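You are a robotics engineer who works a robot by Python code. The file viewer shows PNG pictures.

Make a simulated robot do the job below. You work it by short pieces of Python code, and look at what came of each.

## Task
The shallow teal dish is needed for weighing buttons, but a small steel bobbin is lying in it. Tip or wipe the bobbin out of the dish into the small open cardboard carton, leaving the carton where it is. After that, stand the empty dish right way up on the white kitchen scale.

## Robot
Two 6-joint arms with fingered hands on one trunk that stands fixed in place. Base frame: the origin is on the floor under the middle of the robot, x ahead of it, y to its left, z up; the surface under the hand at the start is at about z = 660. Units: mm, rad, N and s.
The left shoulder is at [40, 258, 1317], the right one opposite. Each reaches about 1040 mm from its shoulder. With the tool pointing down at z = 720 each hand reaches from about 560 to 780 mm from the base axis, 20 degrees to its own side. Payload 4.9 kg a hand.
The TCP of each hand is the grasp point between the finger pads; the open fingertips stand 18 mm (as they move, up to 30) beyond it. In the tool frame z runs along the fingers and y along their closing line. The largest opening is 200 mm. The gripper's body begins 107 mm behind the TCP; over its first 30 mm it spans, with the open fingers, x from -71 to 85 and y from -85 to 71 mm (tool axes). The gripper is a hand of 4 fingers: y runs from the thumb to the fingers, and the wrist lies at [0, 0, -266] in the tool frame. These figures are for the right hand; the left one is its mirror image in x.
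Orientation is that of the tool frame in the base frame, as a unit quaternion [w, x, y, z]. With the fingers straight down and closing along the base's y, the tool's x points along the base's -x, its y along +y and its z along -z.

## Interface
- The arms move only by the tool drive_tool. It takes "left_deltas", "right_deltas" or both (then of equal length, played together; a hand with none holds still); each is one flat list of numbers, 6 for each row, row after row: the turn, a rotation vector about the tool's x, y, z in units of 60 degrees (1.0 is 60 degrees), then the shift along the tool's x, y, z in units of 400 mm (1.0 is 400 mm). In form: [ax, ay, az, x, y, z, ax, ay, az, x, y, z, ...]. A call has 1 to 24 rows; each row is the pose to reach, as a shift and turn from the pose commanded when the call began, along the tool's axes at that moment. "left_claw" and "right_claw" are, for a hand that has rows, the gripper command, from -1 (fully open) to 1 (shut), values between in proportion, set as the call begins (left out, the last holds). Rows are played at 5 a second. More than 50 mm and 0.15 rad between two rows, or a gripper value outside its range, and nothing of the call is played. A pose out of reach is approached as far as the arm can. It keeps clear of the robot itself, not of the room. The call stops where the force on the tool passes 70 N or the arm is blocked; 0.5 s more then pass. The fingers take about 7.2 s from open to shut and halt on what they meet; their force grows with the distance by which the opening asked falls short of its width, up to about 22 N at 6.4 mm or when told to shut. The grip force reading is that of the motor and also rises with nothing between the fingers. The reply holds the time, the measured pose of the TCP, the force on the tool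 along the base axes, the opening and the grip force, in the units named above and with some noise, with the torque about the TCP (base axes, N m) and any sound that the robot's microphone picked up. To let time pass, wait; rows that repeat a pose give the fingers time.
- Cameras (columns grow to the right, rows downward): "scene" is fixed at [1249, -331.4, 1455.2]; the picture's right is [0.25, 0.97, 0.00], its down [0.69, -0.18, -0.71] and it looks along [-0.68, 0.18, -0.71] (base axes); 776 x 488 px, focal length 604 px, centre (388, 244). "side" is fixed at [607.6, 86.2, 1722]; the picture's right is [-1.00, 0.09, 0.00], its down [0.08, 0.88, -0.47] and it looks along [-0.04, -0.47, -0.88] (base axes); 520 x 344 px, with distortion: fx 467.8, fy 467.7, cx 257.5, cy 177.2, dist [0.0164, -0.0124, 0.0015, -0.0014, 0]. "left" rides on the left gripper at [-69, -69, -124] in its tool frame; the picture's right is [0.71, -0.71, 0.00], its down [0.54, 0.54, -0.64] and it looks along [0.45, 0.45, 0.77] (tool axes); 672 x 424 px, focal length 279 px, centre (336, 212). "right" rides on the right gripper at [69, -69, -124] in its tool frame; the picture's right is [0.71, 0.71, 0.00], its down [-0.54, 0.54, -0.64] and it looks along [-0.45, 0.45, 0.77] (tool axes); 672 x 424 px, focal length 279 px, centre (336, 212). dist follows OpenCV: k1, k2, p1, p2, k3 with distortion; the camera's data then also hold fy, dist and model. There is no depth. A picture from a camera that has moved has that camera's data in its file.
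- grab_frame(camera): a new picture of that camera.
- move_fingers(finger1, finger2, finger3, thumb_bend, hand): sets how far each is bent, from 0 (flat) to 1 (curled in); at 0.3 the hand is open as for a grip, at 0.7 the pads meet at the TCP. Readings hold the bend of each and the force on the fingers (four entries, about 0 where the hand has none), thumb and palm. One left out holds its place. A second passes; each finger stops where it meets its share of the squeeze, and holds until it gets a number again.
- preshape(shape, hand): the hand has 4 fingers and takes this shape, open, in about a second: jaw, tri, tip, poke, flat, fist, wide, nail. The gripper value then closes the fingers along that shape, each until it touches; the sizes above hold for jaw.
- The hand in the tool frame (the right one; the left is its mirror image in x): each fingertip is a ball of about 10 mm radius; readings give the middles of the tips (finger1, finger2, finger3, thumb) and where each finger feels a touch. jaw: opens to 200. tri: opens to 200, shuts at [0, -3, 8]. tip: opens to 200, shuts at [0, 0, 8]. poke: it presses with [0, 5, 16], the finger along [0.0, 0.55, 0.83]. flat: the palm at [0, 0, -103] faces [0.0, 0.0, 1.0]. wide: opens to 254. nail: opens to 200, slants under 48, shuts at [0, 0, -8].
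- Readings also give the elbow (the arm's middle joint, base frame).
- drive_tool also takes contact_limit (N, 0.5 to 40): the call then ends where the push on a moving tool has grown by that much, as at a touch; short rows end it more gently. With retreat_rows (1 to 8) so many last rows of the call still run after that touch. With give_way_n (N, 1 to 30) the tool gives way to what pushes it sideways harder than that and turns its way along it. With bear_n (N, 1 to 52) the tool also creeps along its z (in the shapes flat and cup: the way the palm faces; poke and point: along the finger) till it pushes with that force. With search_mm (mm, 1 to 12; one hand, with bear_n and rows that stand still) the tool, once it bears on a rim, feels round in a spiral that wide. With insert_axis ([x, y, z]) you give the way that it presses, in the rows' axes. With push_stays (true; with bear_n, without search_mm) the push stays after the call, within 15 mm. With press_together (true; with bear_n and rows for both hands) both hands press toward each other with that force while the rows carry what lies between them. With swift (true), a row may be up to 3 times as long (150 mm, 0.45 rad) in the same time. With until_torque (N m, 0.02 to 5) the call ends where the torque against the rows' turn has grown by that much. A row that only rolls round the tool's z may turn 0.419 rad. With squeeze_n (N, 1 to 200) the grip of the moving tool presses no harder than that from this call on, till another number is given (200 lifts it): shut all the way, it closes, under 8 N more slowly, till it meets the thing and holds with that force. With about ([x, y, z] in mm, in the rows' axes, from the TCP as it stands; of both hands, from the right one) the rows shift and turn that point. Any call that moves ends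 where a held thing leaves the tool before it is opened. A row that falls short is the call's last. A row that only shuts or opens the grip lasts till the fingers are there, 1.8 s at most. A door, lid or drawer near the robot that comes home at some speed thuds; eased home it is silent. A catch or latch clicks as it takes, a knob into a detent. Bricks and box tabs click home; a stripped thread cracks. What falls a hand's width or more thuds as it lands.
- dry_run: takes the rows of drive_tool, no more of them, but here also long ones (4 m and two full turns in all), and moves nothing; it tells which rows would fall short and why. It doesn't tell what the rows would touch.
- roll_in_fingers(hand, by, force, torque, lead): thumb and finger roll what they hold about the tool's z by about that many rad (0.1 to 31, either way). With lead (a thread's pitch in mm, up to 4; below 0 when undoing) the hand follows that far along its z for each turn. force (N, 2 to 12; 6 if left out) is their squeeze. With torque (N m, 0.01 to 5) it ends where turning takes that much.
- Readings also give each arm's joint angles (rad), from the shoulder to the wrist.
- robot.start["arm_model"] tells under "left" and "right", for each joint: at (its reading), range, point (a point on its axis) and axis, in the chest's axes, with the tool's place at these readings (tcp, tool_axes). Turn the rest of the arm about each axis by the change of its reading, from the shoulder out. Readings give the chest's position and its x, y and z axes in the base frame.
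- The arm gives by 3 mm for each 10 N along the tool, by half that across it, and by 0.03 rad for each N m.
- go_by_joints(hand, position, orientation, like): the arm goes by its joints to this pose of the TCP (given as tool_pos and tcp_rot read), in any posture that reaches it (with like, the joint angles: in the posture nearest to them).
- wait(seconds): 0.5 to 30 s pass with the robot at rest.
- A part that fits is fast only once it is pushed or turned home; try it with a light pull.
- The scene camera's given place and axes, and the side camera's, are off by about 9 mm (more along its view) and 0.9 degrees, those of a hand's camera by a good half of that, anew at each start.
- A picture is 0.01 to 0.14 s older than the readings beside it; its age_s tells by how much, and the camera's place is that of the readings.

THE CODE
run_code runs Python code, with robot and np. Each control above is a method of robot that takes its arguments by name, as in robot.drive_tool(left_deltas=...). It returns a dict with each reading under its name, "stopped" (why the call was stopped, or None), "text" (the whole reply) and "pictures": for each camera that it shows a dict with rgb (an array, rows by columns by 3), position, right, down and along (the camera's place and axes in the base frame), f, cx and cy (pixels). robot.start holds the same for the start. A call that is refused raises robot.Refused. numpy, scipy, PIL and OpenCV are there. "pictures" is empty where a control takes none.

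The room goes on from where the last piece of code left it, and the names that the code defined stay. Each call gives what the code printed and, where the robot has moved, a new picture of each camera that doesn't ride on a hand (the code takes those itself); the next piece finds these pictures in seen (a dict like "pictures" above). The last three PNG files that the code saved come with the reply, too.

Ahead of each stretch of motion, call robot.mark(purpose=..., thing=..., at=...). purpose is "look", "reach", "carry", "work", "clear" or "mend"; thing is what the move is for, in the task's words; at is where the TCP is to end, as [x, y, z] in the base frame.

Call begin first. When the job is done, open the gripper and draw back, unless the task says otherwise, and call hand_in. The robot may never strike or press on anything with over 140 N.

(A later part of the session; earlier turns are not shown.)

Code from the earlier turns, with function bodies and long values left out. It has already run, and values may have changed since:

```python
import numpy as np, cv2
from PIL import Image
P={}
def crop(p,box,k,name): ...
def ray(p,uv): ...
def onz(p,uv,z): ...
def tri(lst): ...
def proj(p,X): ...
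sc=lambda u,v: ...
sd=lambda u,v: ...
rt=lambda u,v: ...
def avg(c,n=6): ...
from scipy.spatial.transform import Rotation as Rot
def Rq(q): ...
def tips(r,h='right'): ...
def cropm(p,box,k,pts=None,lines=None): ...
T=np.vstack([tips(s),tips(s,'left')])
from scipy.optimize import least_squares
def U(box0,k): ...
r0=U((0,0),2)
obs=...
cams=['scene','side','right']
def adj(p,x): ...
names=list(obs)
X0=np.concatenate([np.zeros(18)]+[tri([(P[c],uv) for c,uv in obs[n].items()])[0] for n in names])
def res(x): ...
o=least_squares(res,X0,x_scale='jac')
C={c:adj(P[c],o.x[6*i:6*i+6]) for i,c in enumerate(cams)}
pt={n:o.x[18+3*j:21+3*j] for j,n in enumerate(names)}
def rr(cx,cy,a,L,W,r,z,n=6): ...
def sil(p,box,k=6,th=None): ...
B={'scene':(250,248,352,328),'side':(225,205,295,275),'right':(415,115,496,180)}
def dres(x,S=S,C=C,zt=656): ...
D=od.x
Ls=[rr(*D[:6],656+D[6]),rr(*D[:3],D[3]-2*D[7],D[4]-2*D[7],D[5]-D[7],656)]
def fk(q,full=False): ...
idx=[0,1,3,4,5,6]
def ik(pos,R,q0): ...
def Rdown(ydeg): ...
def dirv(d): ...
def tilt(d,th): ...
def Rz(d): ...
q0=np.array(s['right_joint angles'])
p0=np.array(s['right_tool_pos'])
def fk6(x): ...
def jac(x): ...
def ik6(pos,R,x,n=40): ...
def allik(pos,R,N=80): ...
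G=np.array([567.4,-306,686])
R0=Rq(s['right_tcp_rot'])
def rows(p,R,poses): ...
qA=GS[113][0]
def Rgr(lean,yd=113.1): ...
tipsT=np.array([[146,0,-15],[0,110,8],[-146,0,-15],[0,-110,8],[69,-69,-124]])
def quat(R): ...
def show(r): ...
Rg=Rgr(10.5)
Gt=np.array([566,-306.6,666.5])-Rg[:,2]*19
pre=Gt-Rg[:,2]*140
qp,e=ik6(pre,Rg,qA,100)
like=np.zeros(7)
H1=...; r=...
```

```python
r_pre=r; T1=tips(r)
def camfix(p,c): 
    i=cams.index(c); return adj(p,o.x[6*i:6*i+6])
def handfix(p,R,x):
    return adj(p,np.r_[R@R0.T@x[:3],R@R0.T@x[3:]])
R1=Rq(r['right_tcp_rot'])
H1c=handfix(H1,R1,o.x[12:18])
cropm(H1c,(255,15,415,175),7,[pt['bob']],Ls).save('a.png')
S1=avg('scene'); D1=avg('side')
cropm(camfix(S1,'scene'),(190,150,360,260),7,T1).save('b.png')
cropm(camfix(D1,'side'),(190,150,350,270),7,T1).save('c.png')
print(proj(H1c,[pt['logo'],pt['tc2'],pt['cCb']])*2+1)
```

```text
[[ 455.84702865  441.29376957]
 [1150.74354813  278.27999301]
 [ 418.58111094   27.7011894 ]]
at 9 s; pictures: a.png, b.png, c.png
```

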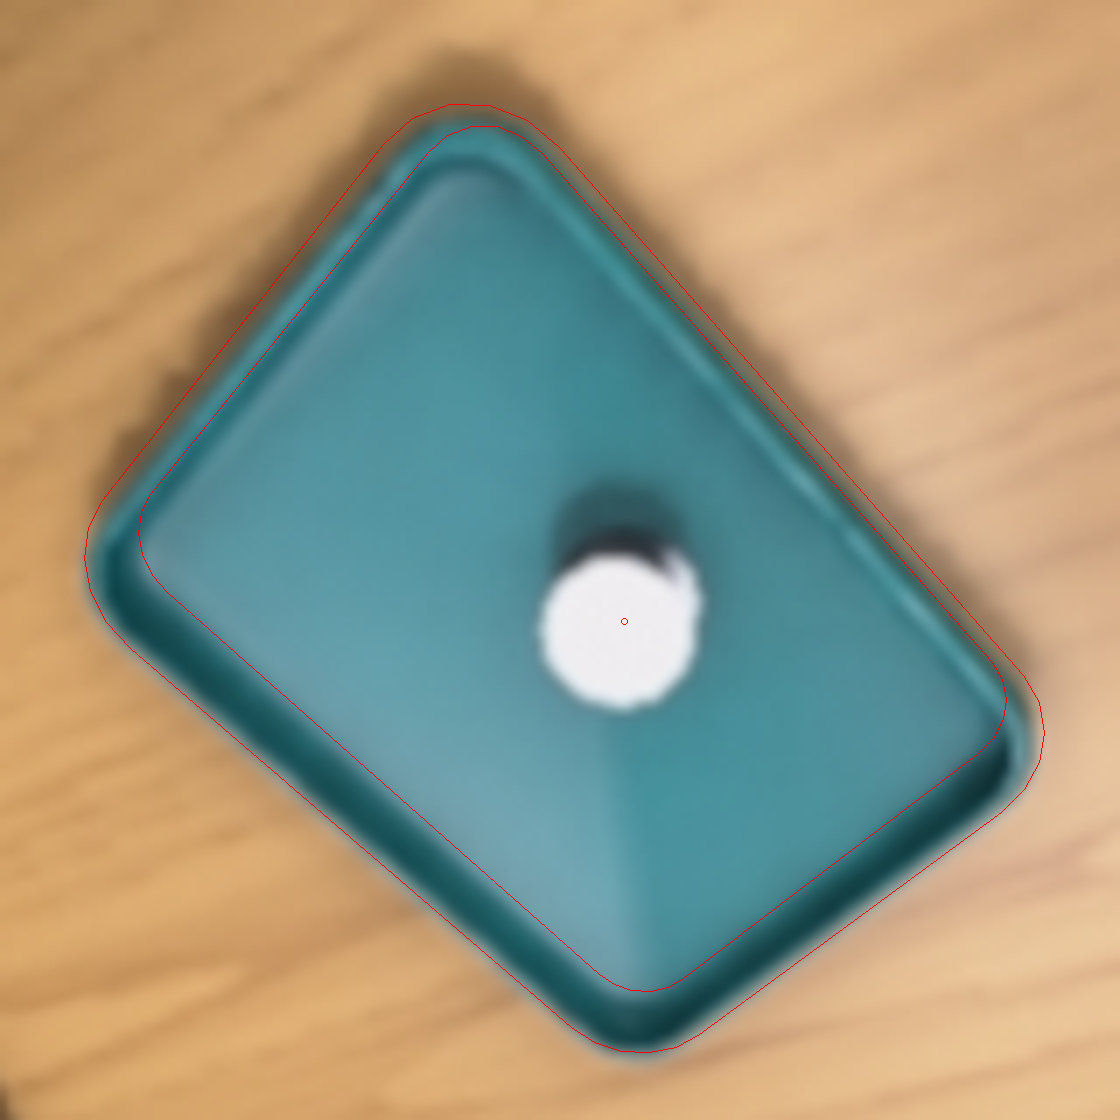

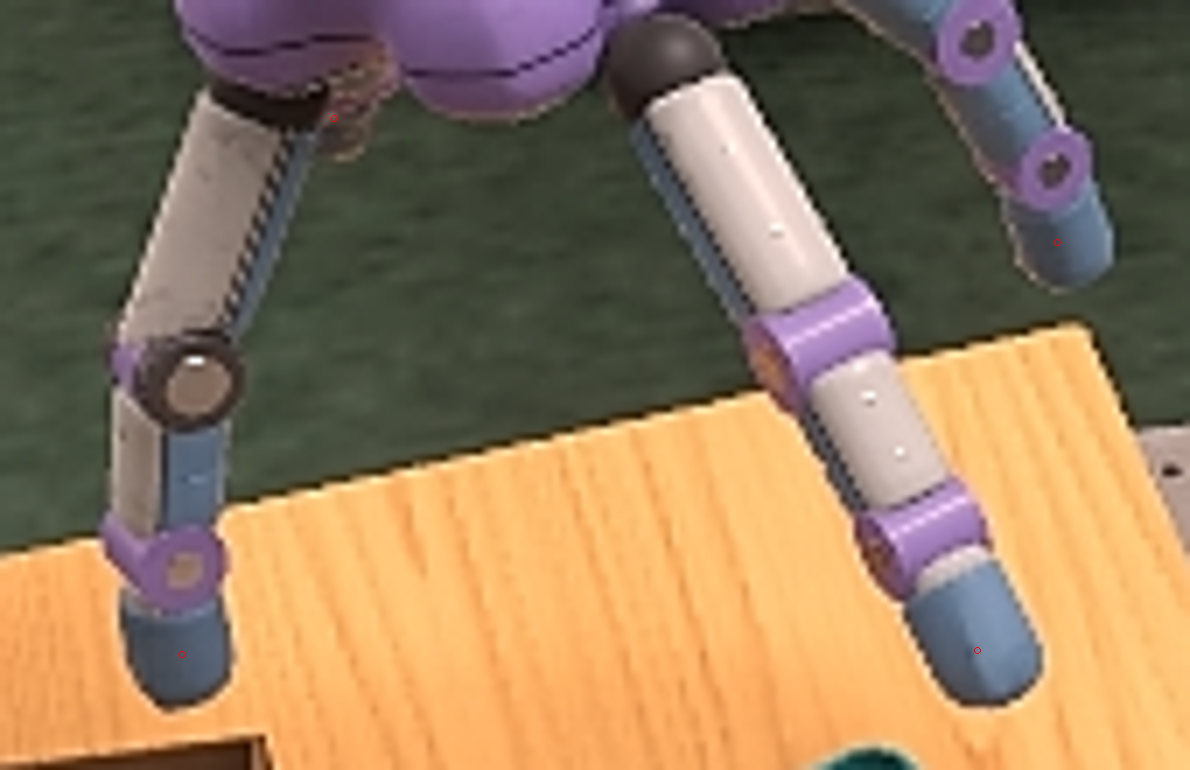

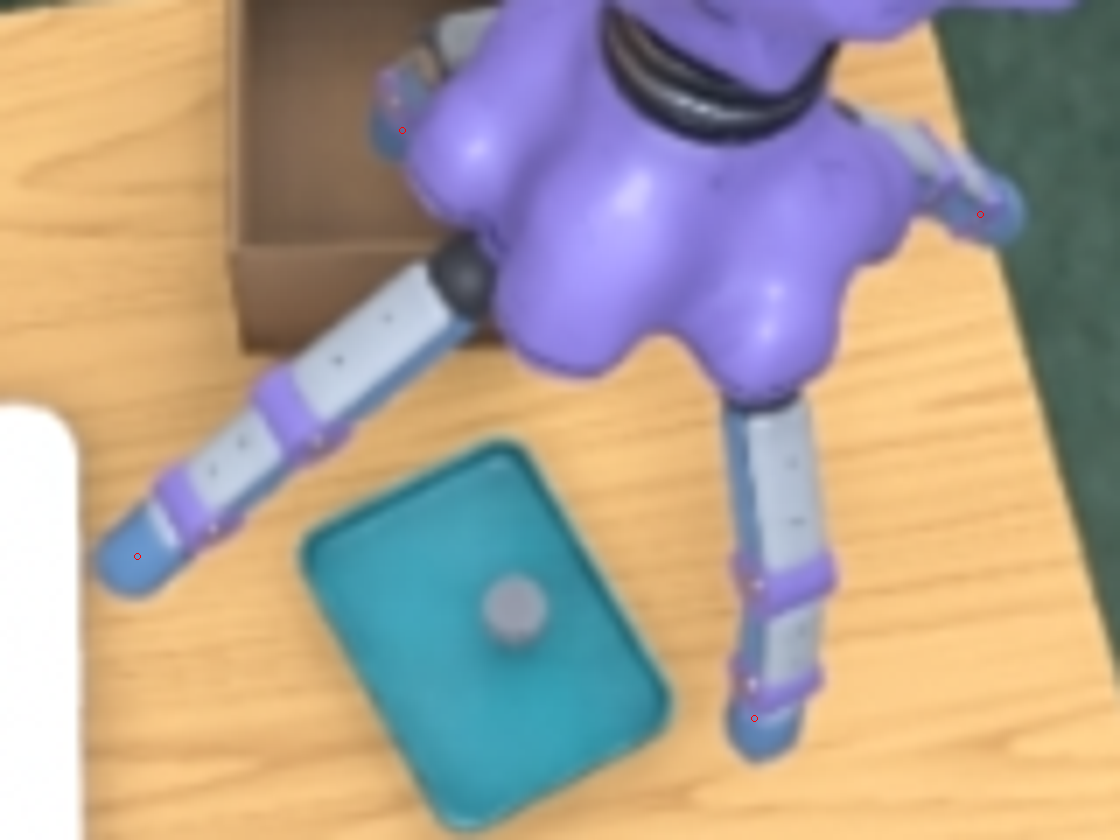

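```python
S2={c:sil(P[c],B[c],th={'scene':40,'side':10,'right':15}[c]) for c in cams}
S2['h1']=sil(H1,(255,15,415,175),th=12)[::2]
C2=dict(C); C2['h1']=H1c
od=least_squares(lambda x:dres(x,S2,C2),D,x_scale=[1,1,.01,1,1,1,1,1],loss='soft_l1',f_scale=.4)
D=od.x; print(D.round(2),np.degrees(D[2]),np.std(od.fun))
Ls=[rr(*D[:6],656+D[6]),rr(*D[:3],D[3]-2*D[7],D[4]-2*D[7],D[5]-D[7],656)]
h1=U((255,15),7)
print(tri([(H1c,h1(618,631)),(C['scene'],obs['bob']['scene']),(C['side'],obs['bob']['side'])]))
cropm(H1c,(255,15,415,175),6,None,Ls).save('a.png')
cropm(C['scene'],B['scene'],10,lines=Ls).save('b.png')
```

```text
[ 567.56 -305.68    1.97  120.98   91.5    14.01   11.53    4.74] 112.98000999421006 0.29770951046805766
(array([ 556.6, -310.6,  673.7]), [0.1, 0.1, 0.2])
at 9 s; pictures: a.png, b.png
```

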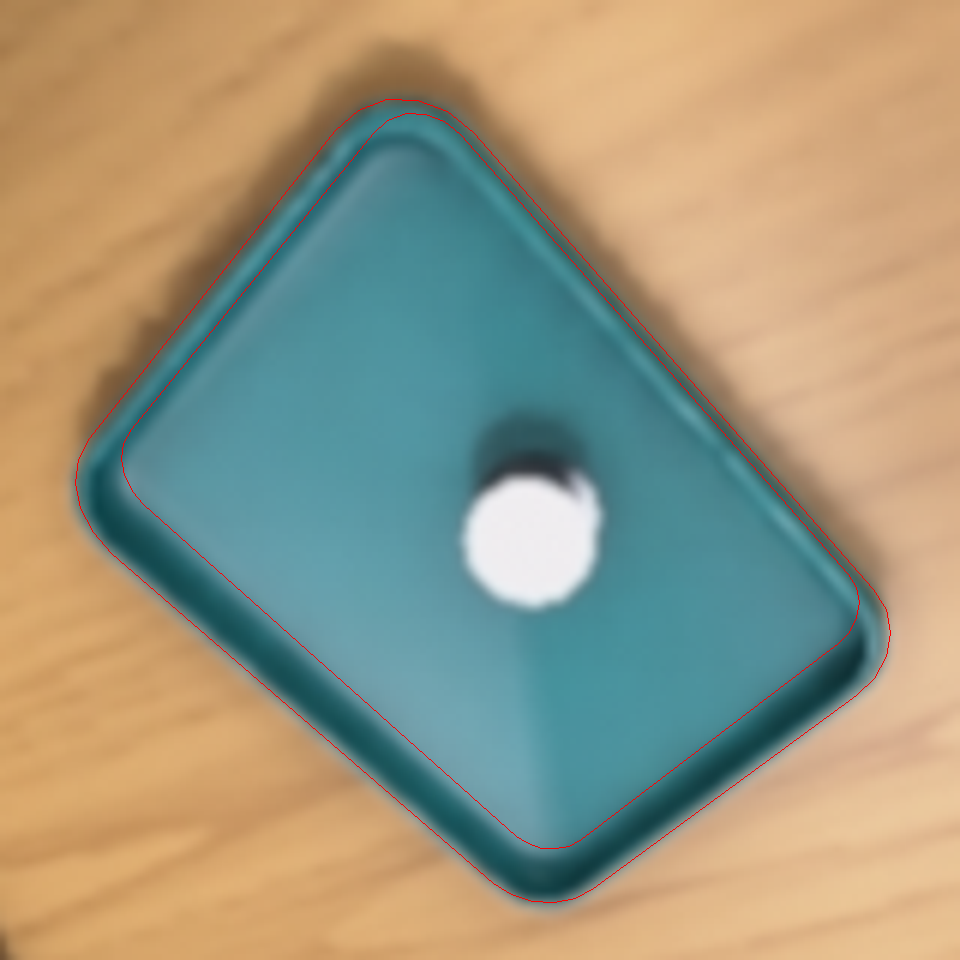

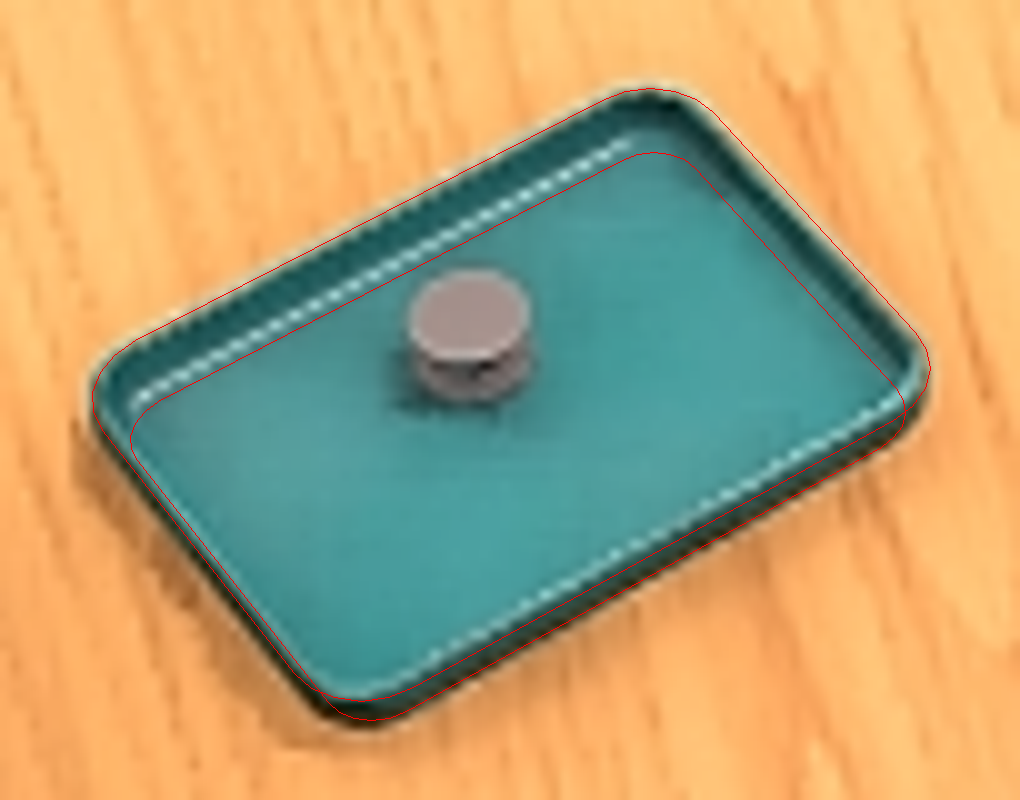

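```python
from scipy.spatial.transform import Slerp
def cur(r): return np.array(r['right_tool_pos']),Rq(r['right_tcp_rot'])
def ss(t): t=np.clip(t,0,1); return t*t*(3-2*t)
def seg(p,R,p2,R2,n,f=ss):
    sl=Slerp([0,1],Rot.from_matrix([R,R2]))
    return [(p+(p2-p)*f(t),sl(f(t)).as_matrix()) for t in np.arange(1,n+1)/n]
cmd=[pre.copy(),Rg.copy()]
def drive(poses,**kw):
    global r
    r=robot.drive_tool(right_deltas=rows(cmd[0],cmd[1],poses),**kw)
    if r['stopped'] or 'bear_n' in kw: cmd[:]=cur(r)
    else: cmd[:]=poses[-1]
    return r
Rg=Rgr(10.5,113.0); dc=np.array([567.7,-305.7,0])
gp=dc+dirv(203)*1.5
Gt=gp+[0,0,666.5]-Rg[:,2]*17.5
drive(seg(*cmd,Gt+[0,0,9],Rg,14),right_claw=-0.44); show(r); print(tips(r).round(1))
if not r['stopped']:
    drive(seg(*cmd,Gt+[0,0,-3],Rg,8,lambda t:t),contact_limit=2.5); show(r); print(tips(r).round(1))
H2=handfix(avg('right'),cur(r)[1],o.x[12:18]); cropm(H2,(0,0,672,424),2,tips(r),Ls).save('a.png')
cropm(camfix(avg('scene'),'scene'),(210,200,400,340),6,tips(r)).save('b.png')
```

```text
stopped: None
time: 12.2
right_tool_pos: [562.9, -307.0, 692.6]
right_tcp_rot: [0.088, -0.198, 0.976, 0.021]
right_wrist_force: [0.6, -0.3, -0.1]
right_torque: [0.02, -0.03, 0.03]
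right_opening: 145.2
right_finger_force: 0.0
right_shape: tip
right_bend: [0.0, 0.41, 0.0, 0.41]
right_finger forces: [0.0, 0.1, 0.0, 0.0, 0.1, 0.0]
right_fingertips: [[146.2, 0.2, -12.9], [-0.3, 81.8, 8.4], [-145.1, -0.3, -13.0], [1.0, -81.2, 8.2]]
right_joint angles: [0.131, 0.162, 0.0, 1.517, 0.794, -1.787, -1.422]
right_elbow: [118.9, -316.7, 955.5]
right joints allow a turn about the tool's z of: [4.363, -1.571]
[[ 428.2 -363.8  679. ]
 [ 532.6 -230.9  684.9]
 [ 692.4 -252.7  731.5]
 [ 595.  -381.5  683.9]]
stopped: None
time: 14.1
right_tool_pos: [563.2, -308.0, 681.4]
right_tcp_rot: [0.087, -0.198, 0.976, 0.02]
right_wrist_force: [-0.3, 0.5, 1.2]
right_torque: [-0.03, 0.14, -0.02]
right_opening: 145.2
right_finger_force: 0.0
right_shape: tip
right_bend: [0.0, 0.41, 0.0, 0.41]
right_finger forces: [1.1, 0.1, 0.1, 0.1, 0.0, 0.0]
right_fingertips: [[145.5, 0.4, -13.8], [-0.3, 81.8, 8.4], [-145.1, -0.3, -13.0], [1.0, -81.2, 8.2]]
right_touch: [[147.8, 0.0, -5.7], -, -, -]
right_joint angles: [0.133, 0.157, 0.0, 1.485, 0.773, -1.752, -1.445]
right_elbow: [119.4, -319.1, 951.9]
right joints allow a turn about the tool's z of: [4.363, -1.571]
[[ 428.9 -364.4  669.1]
 [ 532.9 -231.9  673.6]
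 [ 692.7 -253.6  720. ]
 [ 595.3 -382.5  672.8]]
at 14 s; pictures: scene, side, a.png, b.png
```

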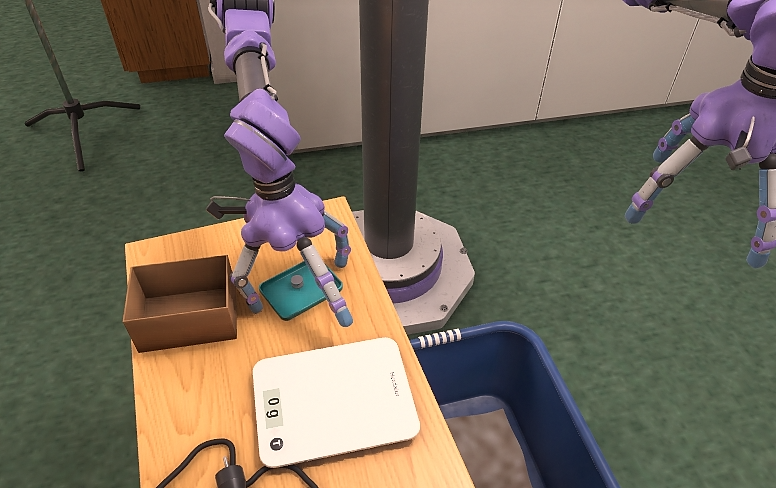

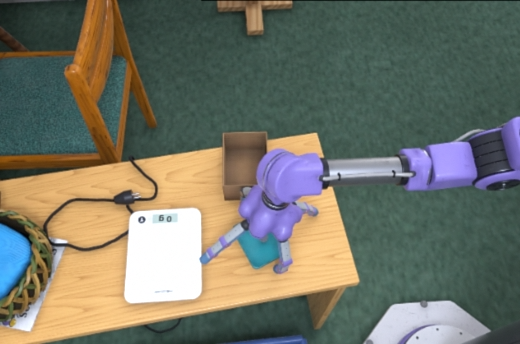

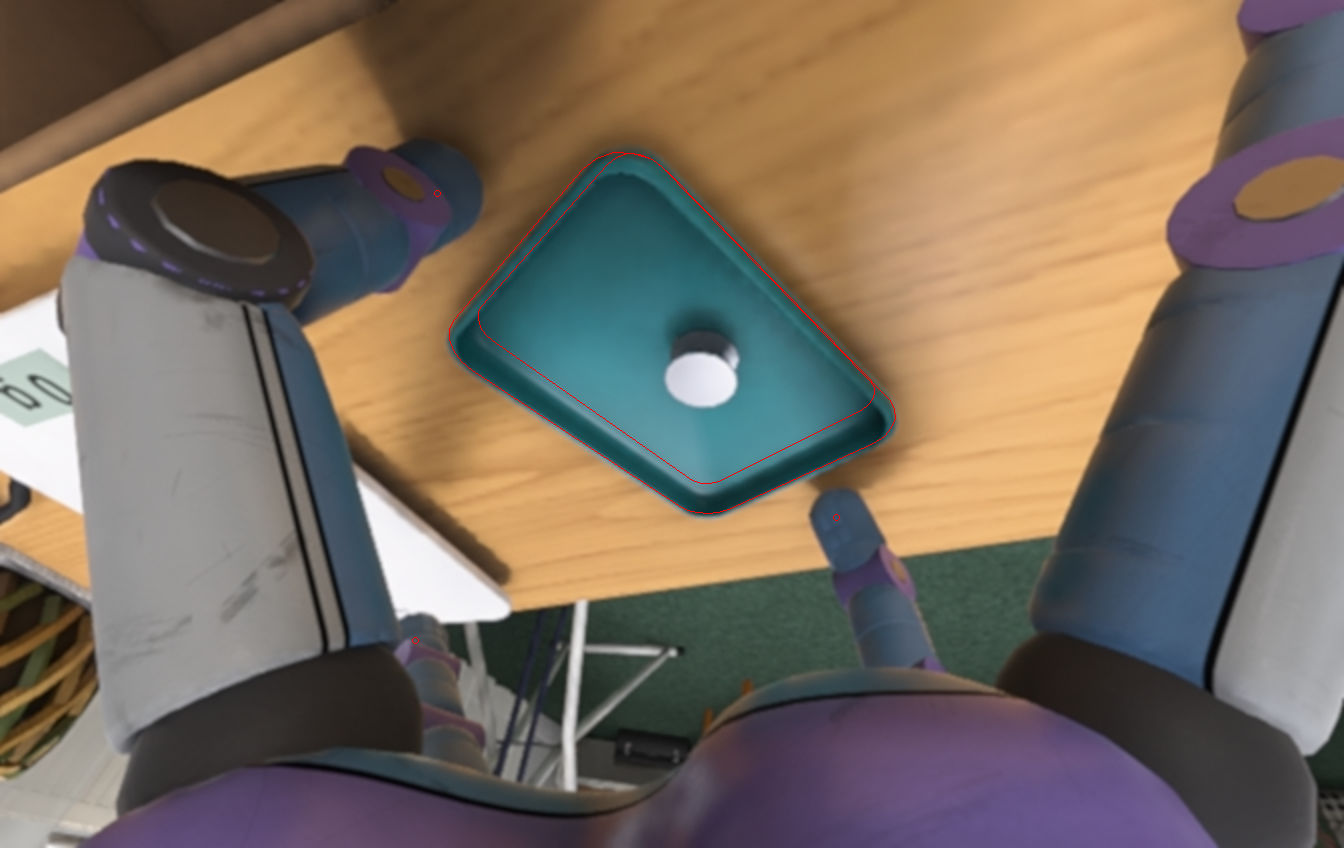

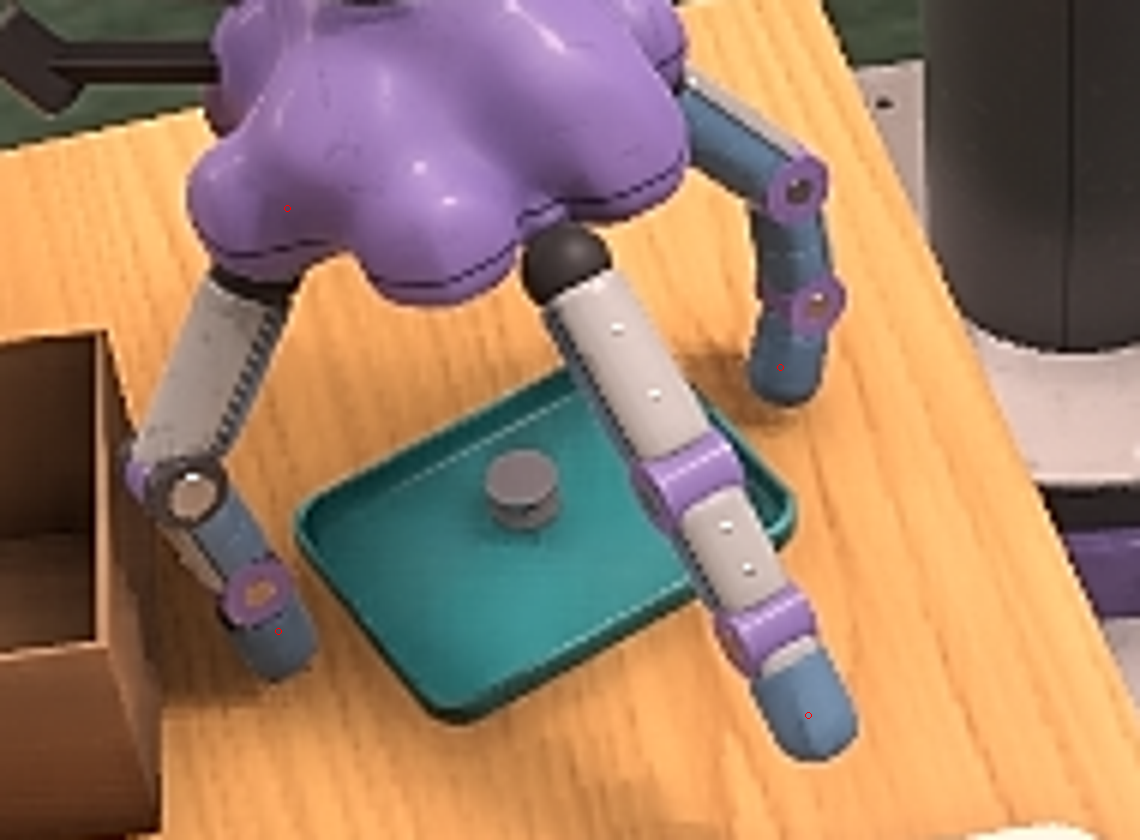

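```python
r_touch=r; R2=cur(r)[1]
H2raw=avg('right')
S3=dict(S2); S3['h2']=sil(H2raw,(215,65,460,243),th=10)[::3]
im=H2raw['rgb'].astype(float)
k=4; big=cv2.resize(im,None,fx=k,fy=k,interpolation=cv2.INTER_CUBIC)
m=((big[...,0]-big[...,1]<0)&(big[...,2]-big[...,1]<18)).astype(np.uint8)
n,lab=cv2.connectedComponents(m); m=(lab==lab[150*k,300*k]).astype(np.uint8)
c=max(cv2.findContours(m,cv2.RETR_EXTERNAL,cv2.CHAIN_APPROX_NONE)[0],key=cv2.contourArea).reshape(-1,2)[::12]
S3['h2']=(c+.5)/k-.5; print(S3['h2'].min(0),S3['h2'].max(0))
def res2(y):
    x=y[:len(X0)]; d=y[len(X0):]
    Cc={c:adj(P[c],x[6*i:6*i+6]) for i,c in enumerate(cams)}
    Cc['h1']=handfix(H1,R1,x[12:18]); Cc['h2']=handfix(H2raw,R2,x[12:18])
    p_={n:x[18+3*j:21+3*j] for j,n in enumerate(names)}
    ex=[('h1',p_['bob'],h1(618,631),.5),('h1',p_['logo'],r0(456,440),.7),('h1',p_['tc2'],r0(1150,281),.7),('h2',p_['bob'],r0(701,380),.7),
        ('scene',T1[3],U((190,150),7)(177,652),1),('scene',T1[2],U((190,150),7)(982,648),1),('scene',T1[1],U((190,150),7)(1063,240),1),
        ('side',T1[2],U((190,150),7)(136,560),1),('side',T1[1],U((190,150),7)(763,723),1)]
    e=np.concatenate([(proj(Cc[c],X)[0]-uv)/sg for c,X,uv,sg in ex])
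    return np.r_[res(x),e,dres(d,S3,Cc,p_['cCb'][2])*.35]
o2=least_squares(res2,np.r_[o.x,D],x_scale='jac',max_nfev=15)
x2=o2.x[:len(X0)]; D2=o2.x[len(X0):]; pt2={n:x2[18+3*j:21+3*j] for j,n in enumerate(names)}
print(o2.cost,x2[:18].reshape(3,6).round(4),D2.round(2))
for n in names: print(n,pt2[n].round(1))
cropm(H2raw,(200,60,470,290),5).save('a.png')
```

```text
[223.625  74.375] [447.375 258.375]
46.250780192231886 [[-8.3587 -1.9032 -9.2495  0.0065 -0.0129  0.0059]
 [ 1.9709 -6.6006 -4.4606  0.007   0.003  -0.0012]
 [-0.1754 -4.299   4.3888  0.0089  0.0131 -0.0101]] [ 567.01 -305.55    1.97  120.74   92.11   13.85   10.81    4.3 ]
cA [ 524.8 -560.7  737.5]
cB [ 535.  -413.7  737.7]
cC [ 641.2 -420.8  737.4]
cD [ 632.  -567.6  737.2]
cCb [ 641.7 -419.9  657.9]
cBb [ 534.1 -412.7  657.9]
bob [ 556.2 -310.7  674.4]
T [ 842.6 -379.2  676.7]
l1 [ 757.1 -388.5  676.1]
l2 [ 757.7 -365.2  675.9]
l3 [ 817.2 -366.9  675.9]
l4 [ 816.5 -390.2  676. ]
logo [ 790.8 -201.8  675.7]
tc1 [ 381.8 -599.6  657.8]
tc2 [ 347.5 -186.1  657.3]
at 14 s; pictures: a.png
```

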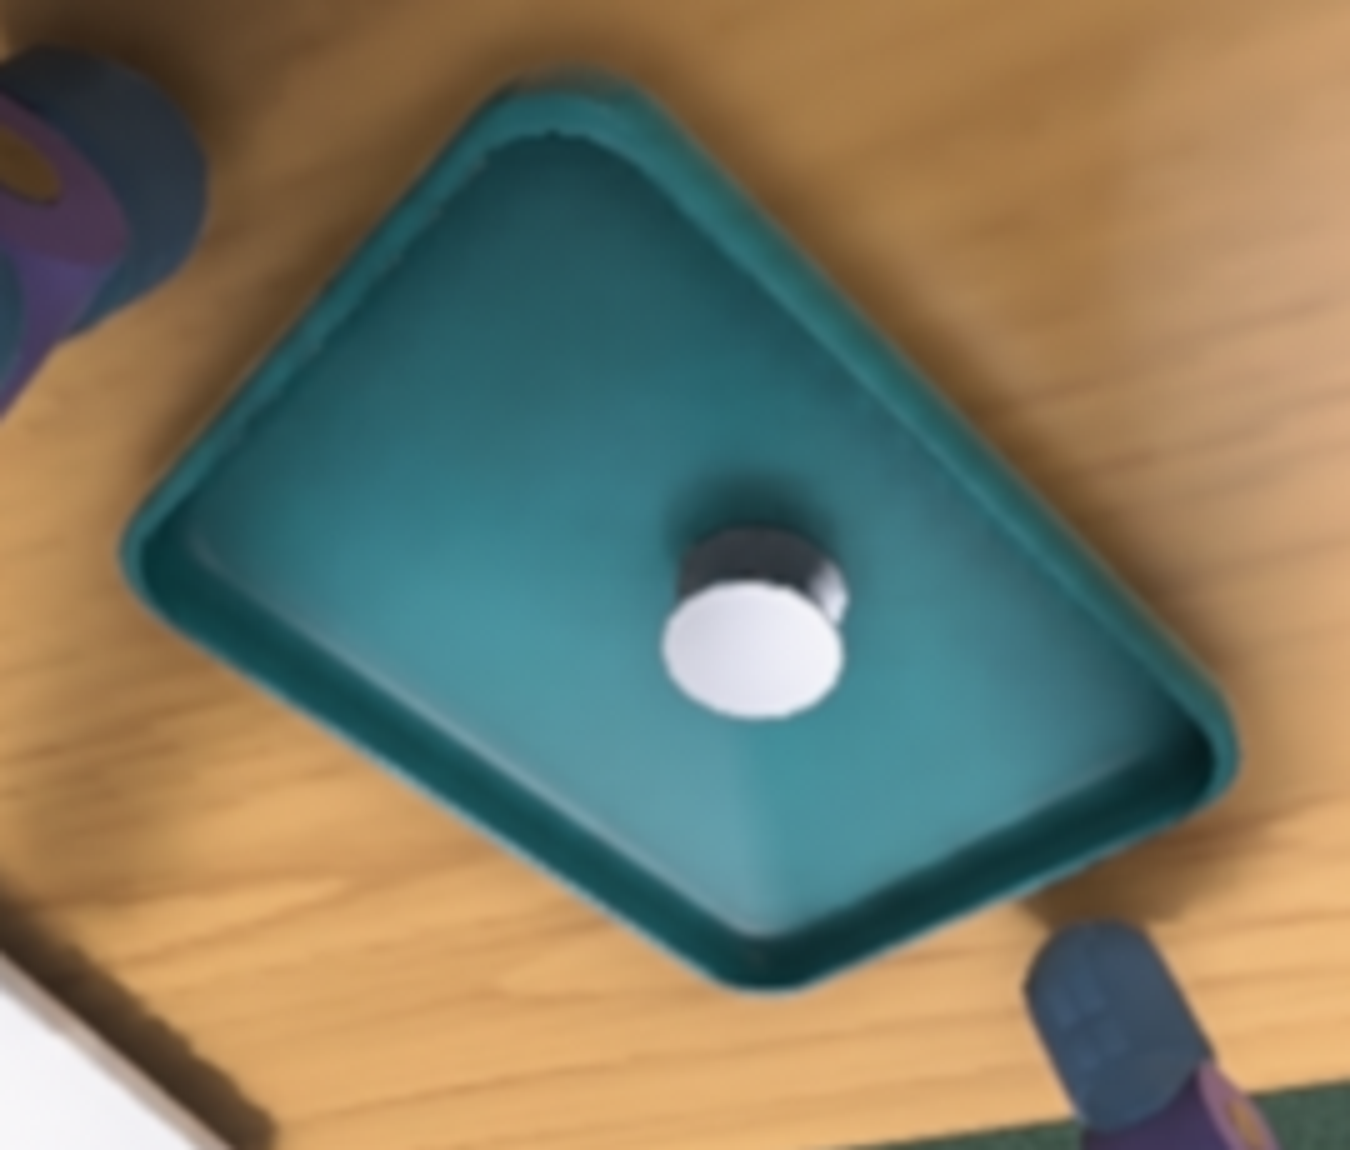

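```python
o=o2; o.x=o2.x; pt=pt2
Rg=Rgr(8.3,113.0)
Gt=np.array([566.0,-305.7,667.3])-Rg[:,2]*8.3
drive(seg(*cmd,Gt,Rg,5,lambda t:t),contact_limit=4); show(r); print(tips(r).round(1))
```

```text
stopped: stopped in row 5 (right hand): the force on the tool changed by as much as was asked; the commanded pose now lies on the row's line, as far along as the tool got
time: 15.6
right_tool_pos: [564.5, -306.3, 678.3]
right_tcp_rot: [0.076, -0.2, 0.977, 0.02]
right_wrist_force: [0.6, 0.2, 0.3]
right_torque: [0.0, 0.01, 0.01]
right_opening: 143.6
right_finger_force: 0.1
right_shape: tip
right_bend: [0.0, 0.41, 0.0, 0.41]
right_finger forces: [0.4, 0.1, 0.0, 0.0, 0.0, 0.0]
right_fingertips: [[146.5, 0.5, -13.2], [0.3, 81.4, 7.8], [-145.1, -0.3, -13.0], [0.2, -82.2, 7.3]]
right_joint angles: [0.152, 0.148, 0.0, 1.461, 0.771, -1.777, -1.44]
right_elbow: [129.1, -314.0, 956.9]
right joints allow a turn about the tool's z of: [4.363, -1.571]
stopped in row 5 (right hand): the force on the tool changed by as much as was asked; the commanded pose now lies on the row's line, as far along as the tool got
[[ 429.4 -363.5  668.4]
 [ 533.3 -231.   671.3]
 [ 694.6 -251.3  713.8]
 [ 597.7 -381.4  670.3]]
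at 16 s; pictures: scene, side
```

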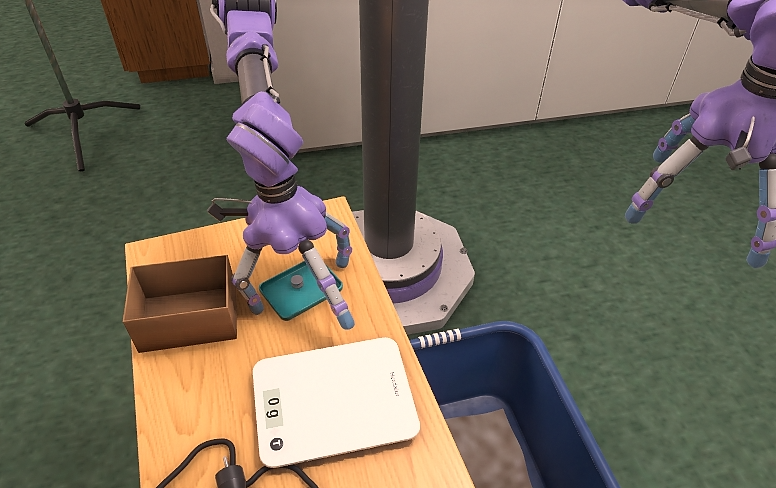

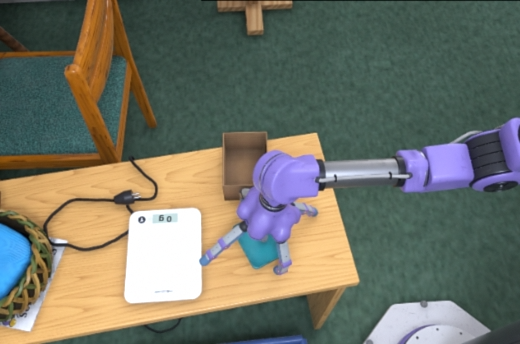

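```python
Gt=np.array([564.9,-306.2,676.9])
drive(seg(*cmd,Gt,Rg,2,lambda t:t)+[(Gt,Rg)]*6,right_claw=1,squeeze_n=12); show(r); print(tips(r).round(1))
H3=handfix(avg('right',3),cur(r)[1],o.x[12:18]); cropm(H3,(180,50,480,300),4,tips(r),Ls).save('a.png')
cropm(camfix(avg('scene',3),'scene'),(210,200,400,340),6,tips(r),Ls).save('b.png')
```

```text
stopped: None
time: 17.6
right_tool_pos: [564.3, -306.8, 678.7]
right_tcp_rot: [0.066, -0.197, 0.978, 0.013]
right_wrist_force: [-2.0, 0.6, 6.3]
right_mean force: [-0.91, 1.05, 4.95]
right_torque: [0.04, 0.63, -0.04]
right_opening: 115.5
right_finger_force: 12.3
right_shape: tip
right_bend: [0.0, 0.45, 0.09, 0.49]
right_finger forces: [4.3, 11.7, 0.0, 0.1, 8.6, 0.0]
right_fingertips: [[137.9, 0.2, -7.0], [-1.1, 71.7, 8.2], [-138.5, -0.5, -8.5], [-0.3, -61.5, 8.4]]
right_touch: [[139.1, -0.4, 0.7], [0.5, 67.0, 11.4], -, [0.0, -55.1, 9.0]]
right_joint angles: [0.164, 0.136, 0.0, 1.45, 0.75, -1.801, -1.421]
right_elbow: [132.4, -311.2, 956.8]
right joints allow a turn about the tool's z of: [4.363, -1.571]
[[ 437.4 -359.9  667.1]
 [ 538.6 -239.8  670.7]
 [ 690.  -254.6  705.7]
 [ 589.4 -363.   670.5]]
at 18 s; pictures: scene, side, a.png, b.png
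```

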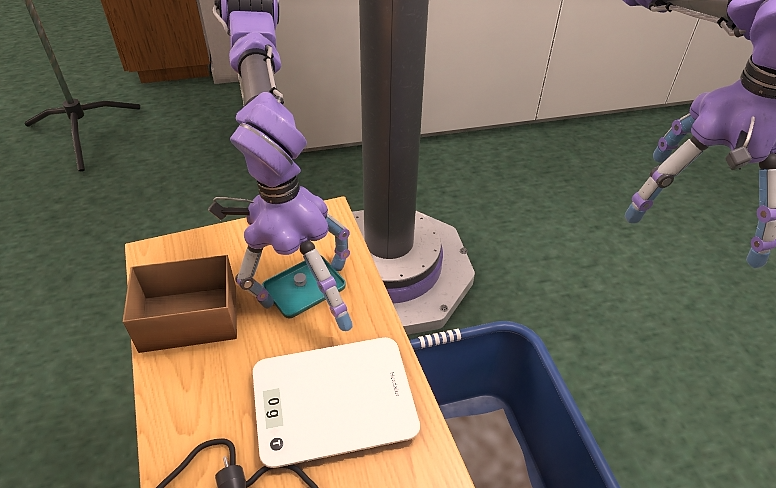

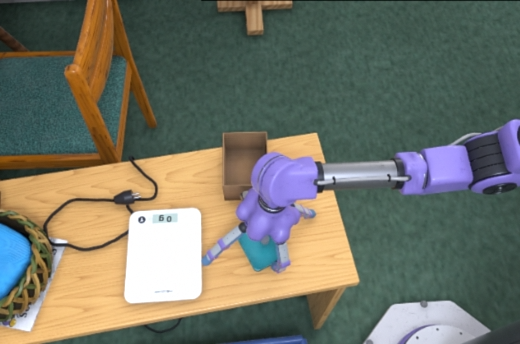

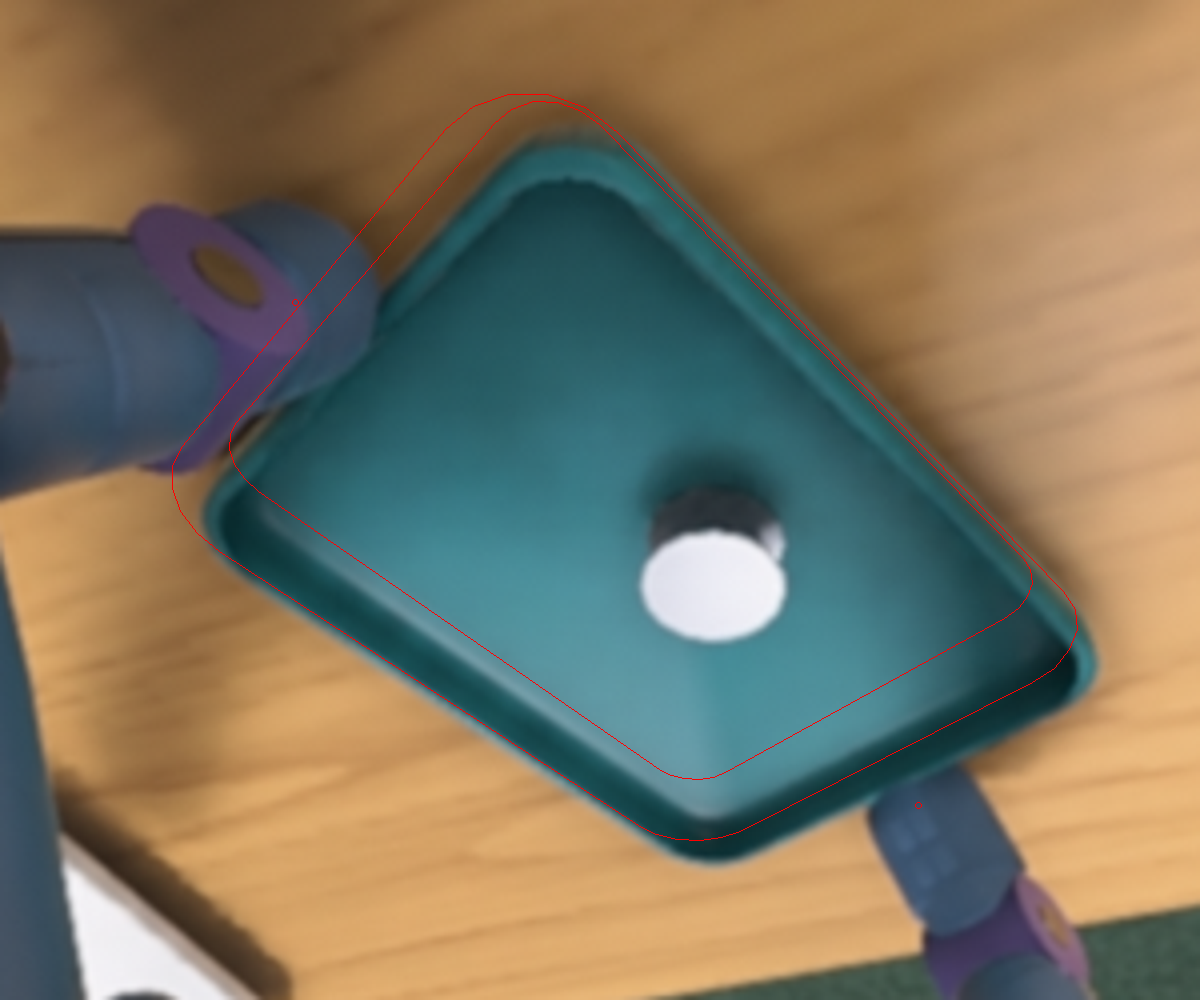

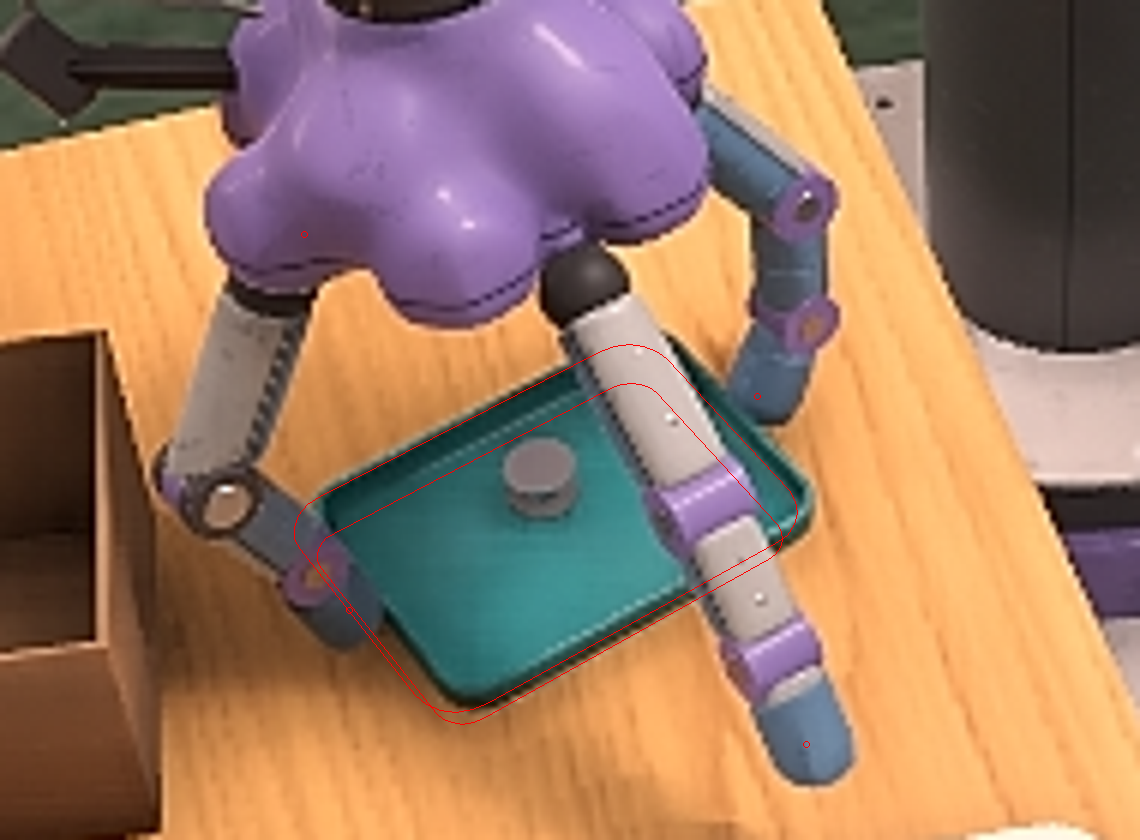

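```python
r_grip=r; pG,RG=cur(r); H3raw=avg('right',3)
robot.mark(purpose="carry",thing="teal dish with the bobbin, to the carton",at=[610,-520,785])
drive(seg(*cmd,cmd[0]+[-2,3,24],Rgr(7.8,113),5)); show(r); print(tips(r).round(1))
H4raw=avg('right',3)
a=cropm(H3raw,(180,50,480,300),2); b=cropm(H4raw,(180,50,480,300),2)
Image.fromarray(np.hstack([np.array(a),np.array(b)])).save('a.png')
cropm(camfix(avg('scene',3),'scene'),(210,190,400,330),6,tips(r)).save('b.png')
```

```text
stopped: stopped in row 5 (right hand): the held thing left the tool; the commanded pose is now the measured one
time: 19.0
right_tool_pos: [562.6, -303.5, 701.3]
right_tcp_rot: [0.067, -0.196, 0.978, 0.007]
right_wrist_force: [0.3, 0.5, -0.1]
right_torque: [0.02, -0.01, 0.04]
right_opening: 77.2
right_finger_force: 0.0
right_shape: tip
right_bend: [0.11, 0.55, 0.12, 0.55]
right_finger forces: [0.0, 0.0, 0.1, 0.0, 0.1, 0.0]
right_fingertips: [[136.7, -0.1, -6.4], [-0.2, 46.6, 7.1], [-135.5, 0.0, -4.8], [-0.1, -44.6, 7.4]]
right_joint angles: [0.155, 0.133, 0.0, 1.518, 0.771, -1.874, -1.374]
right_elbow: [129.4, -304.8, 954.5]
right joints allow a turn about the tool's z of: [4.363, -1.571]
stopped in row 5 (right hand): the held thing left the tool; the commanded pose is now the measured one
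[[ 436.9 -356.2  689.3]
 [ 545.8 -260.1  693.7]
 [ 685.8 -251.8  724.2]
 [ 580.8 -344.3  694.5]]
at 22 s; pictures: scene, side, a.png, b.png
```

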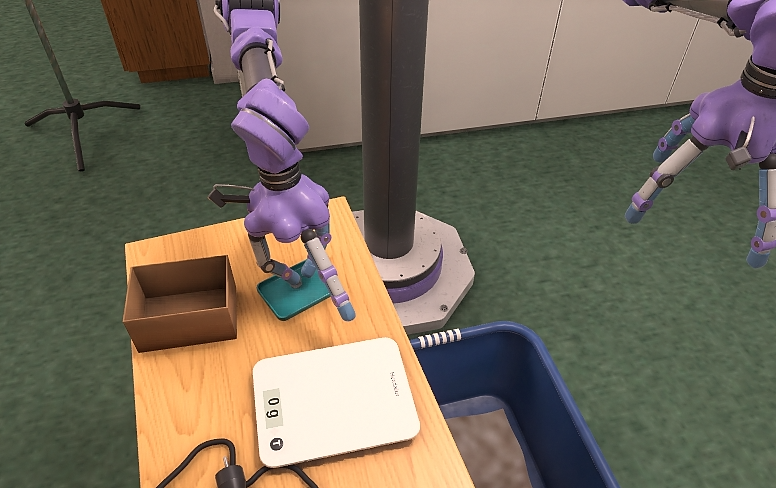

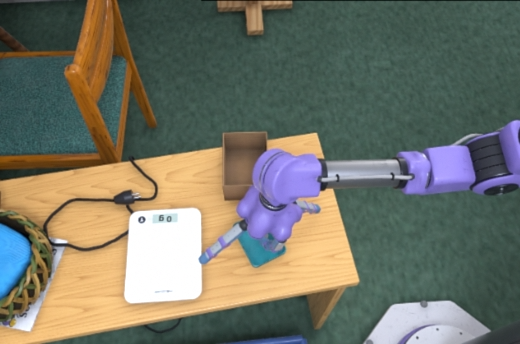

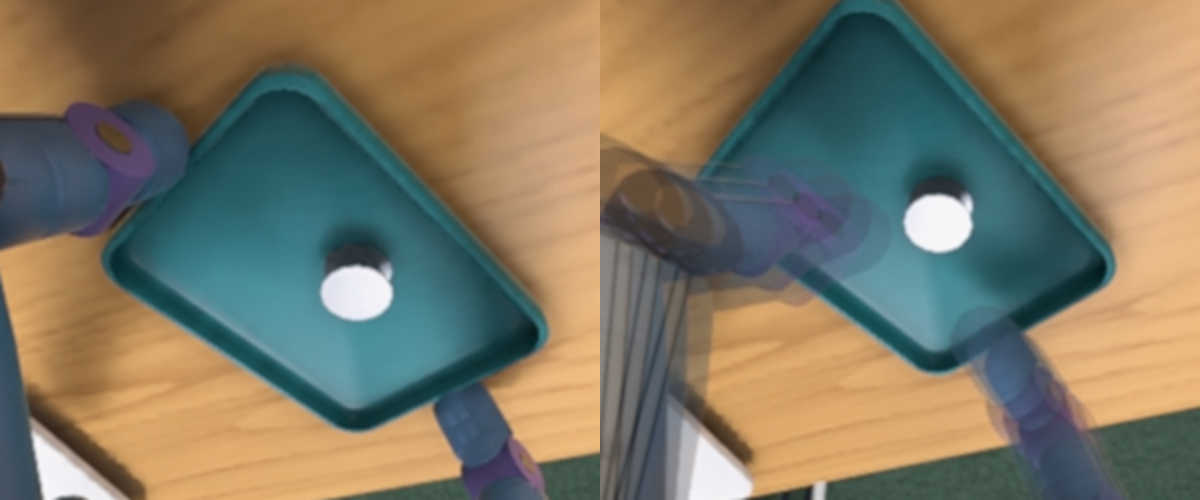

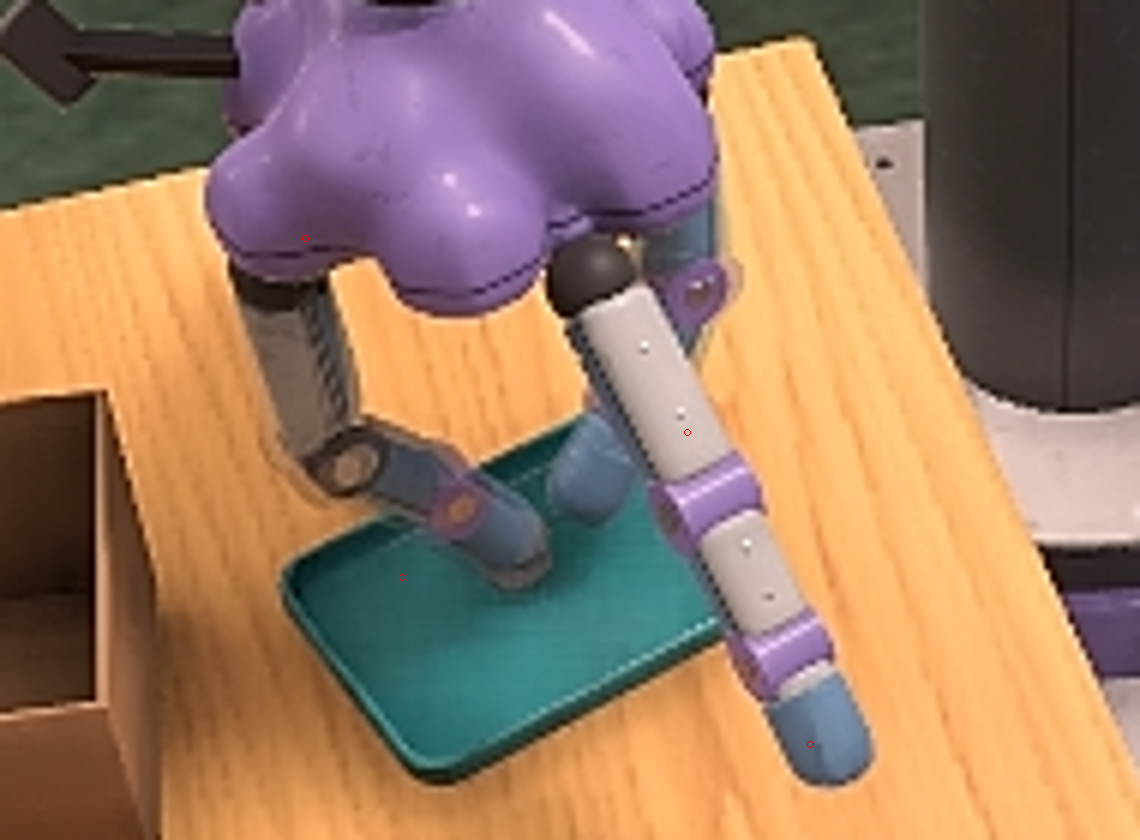

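```python
g=robot.grab_frame(camera='right'); show(g)
H5raw=avg('right'); L5=avg('left'); S5=avg('scene',10)
cropm(H5raw,(150,20,480,300),4).save('a.png')
ims=[cropm(P['scene'],(130,90,170,130),14,T),cropm(P['scene'],(0,128,40,168),14,T),cropm(S1,(320,155,360,195),14),cropm(S1,(195,215,235,255),14),cropm(S5,(618,188,658,228),14),cropm(S5,(278,252,318,292),14)]
Image.fromarray(np.vstack([np.hstack([np.array(i) for i in ims[:3]]),np.hstack([np.array(i) for i in ims[3:]])])).save('b.png')
cropm(L5,(190,240,490,380),5).save('c.png')
```

```text
stopped: None
taken
at 22 s; pictures: a.png, b.png, c.png
```

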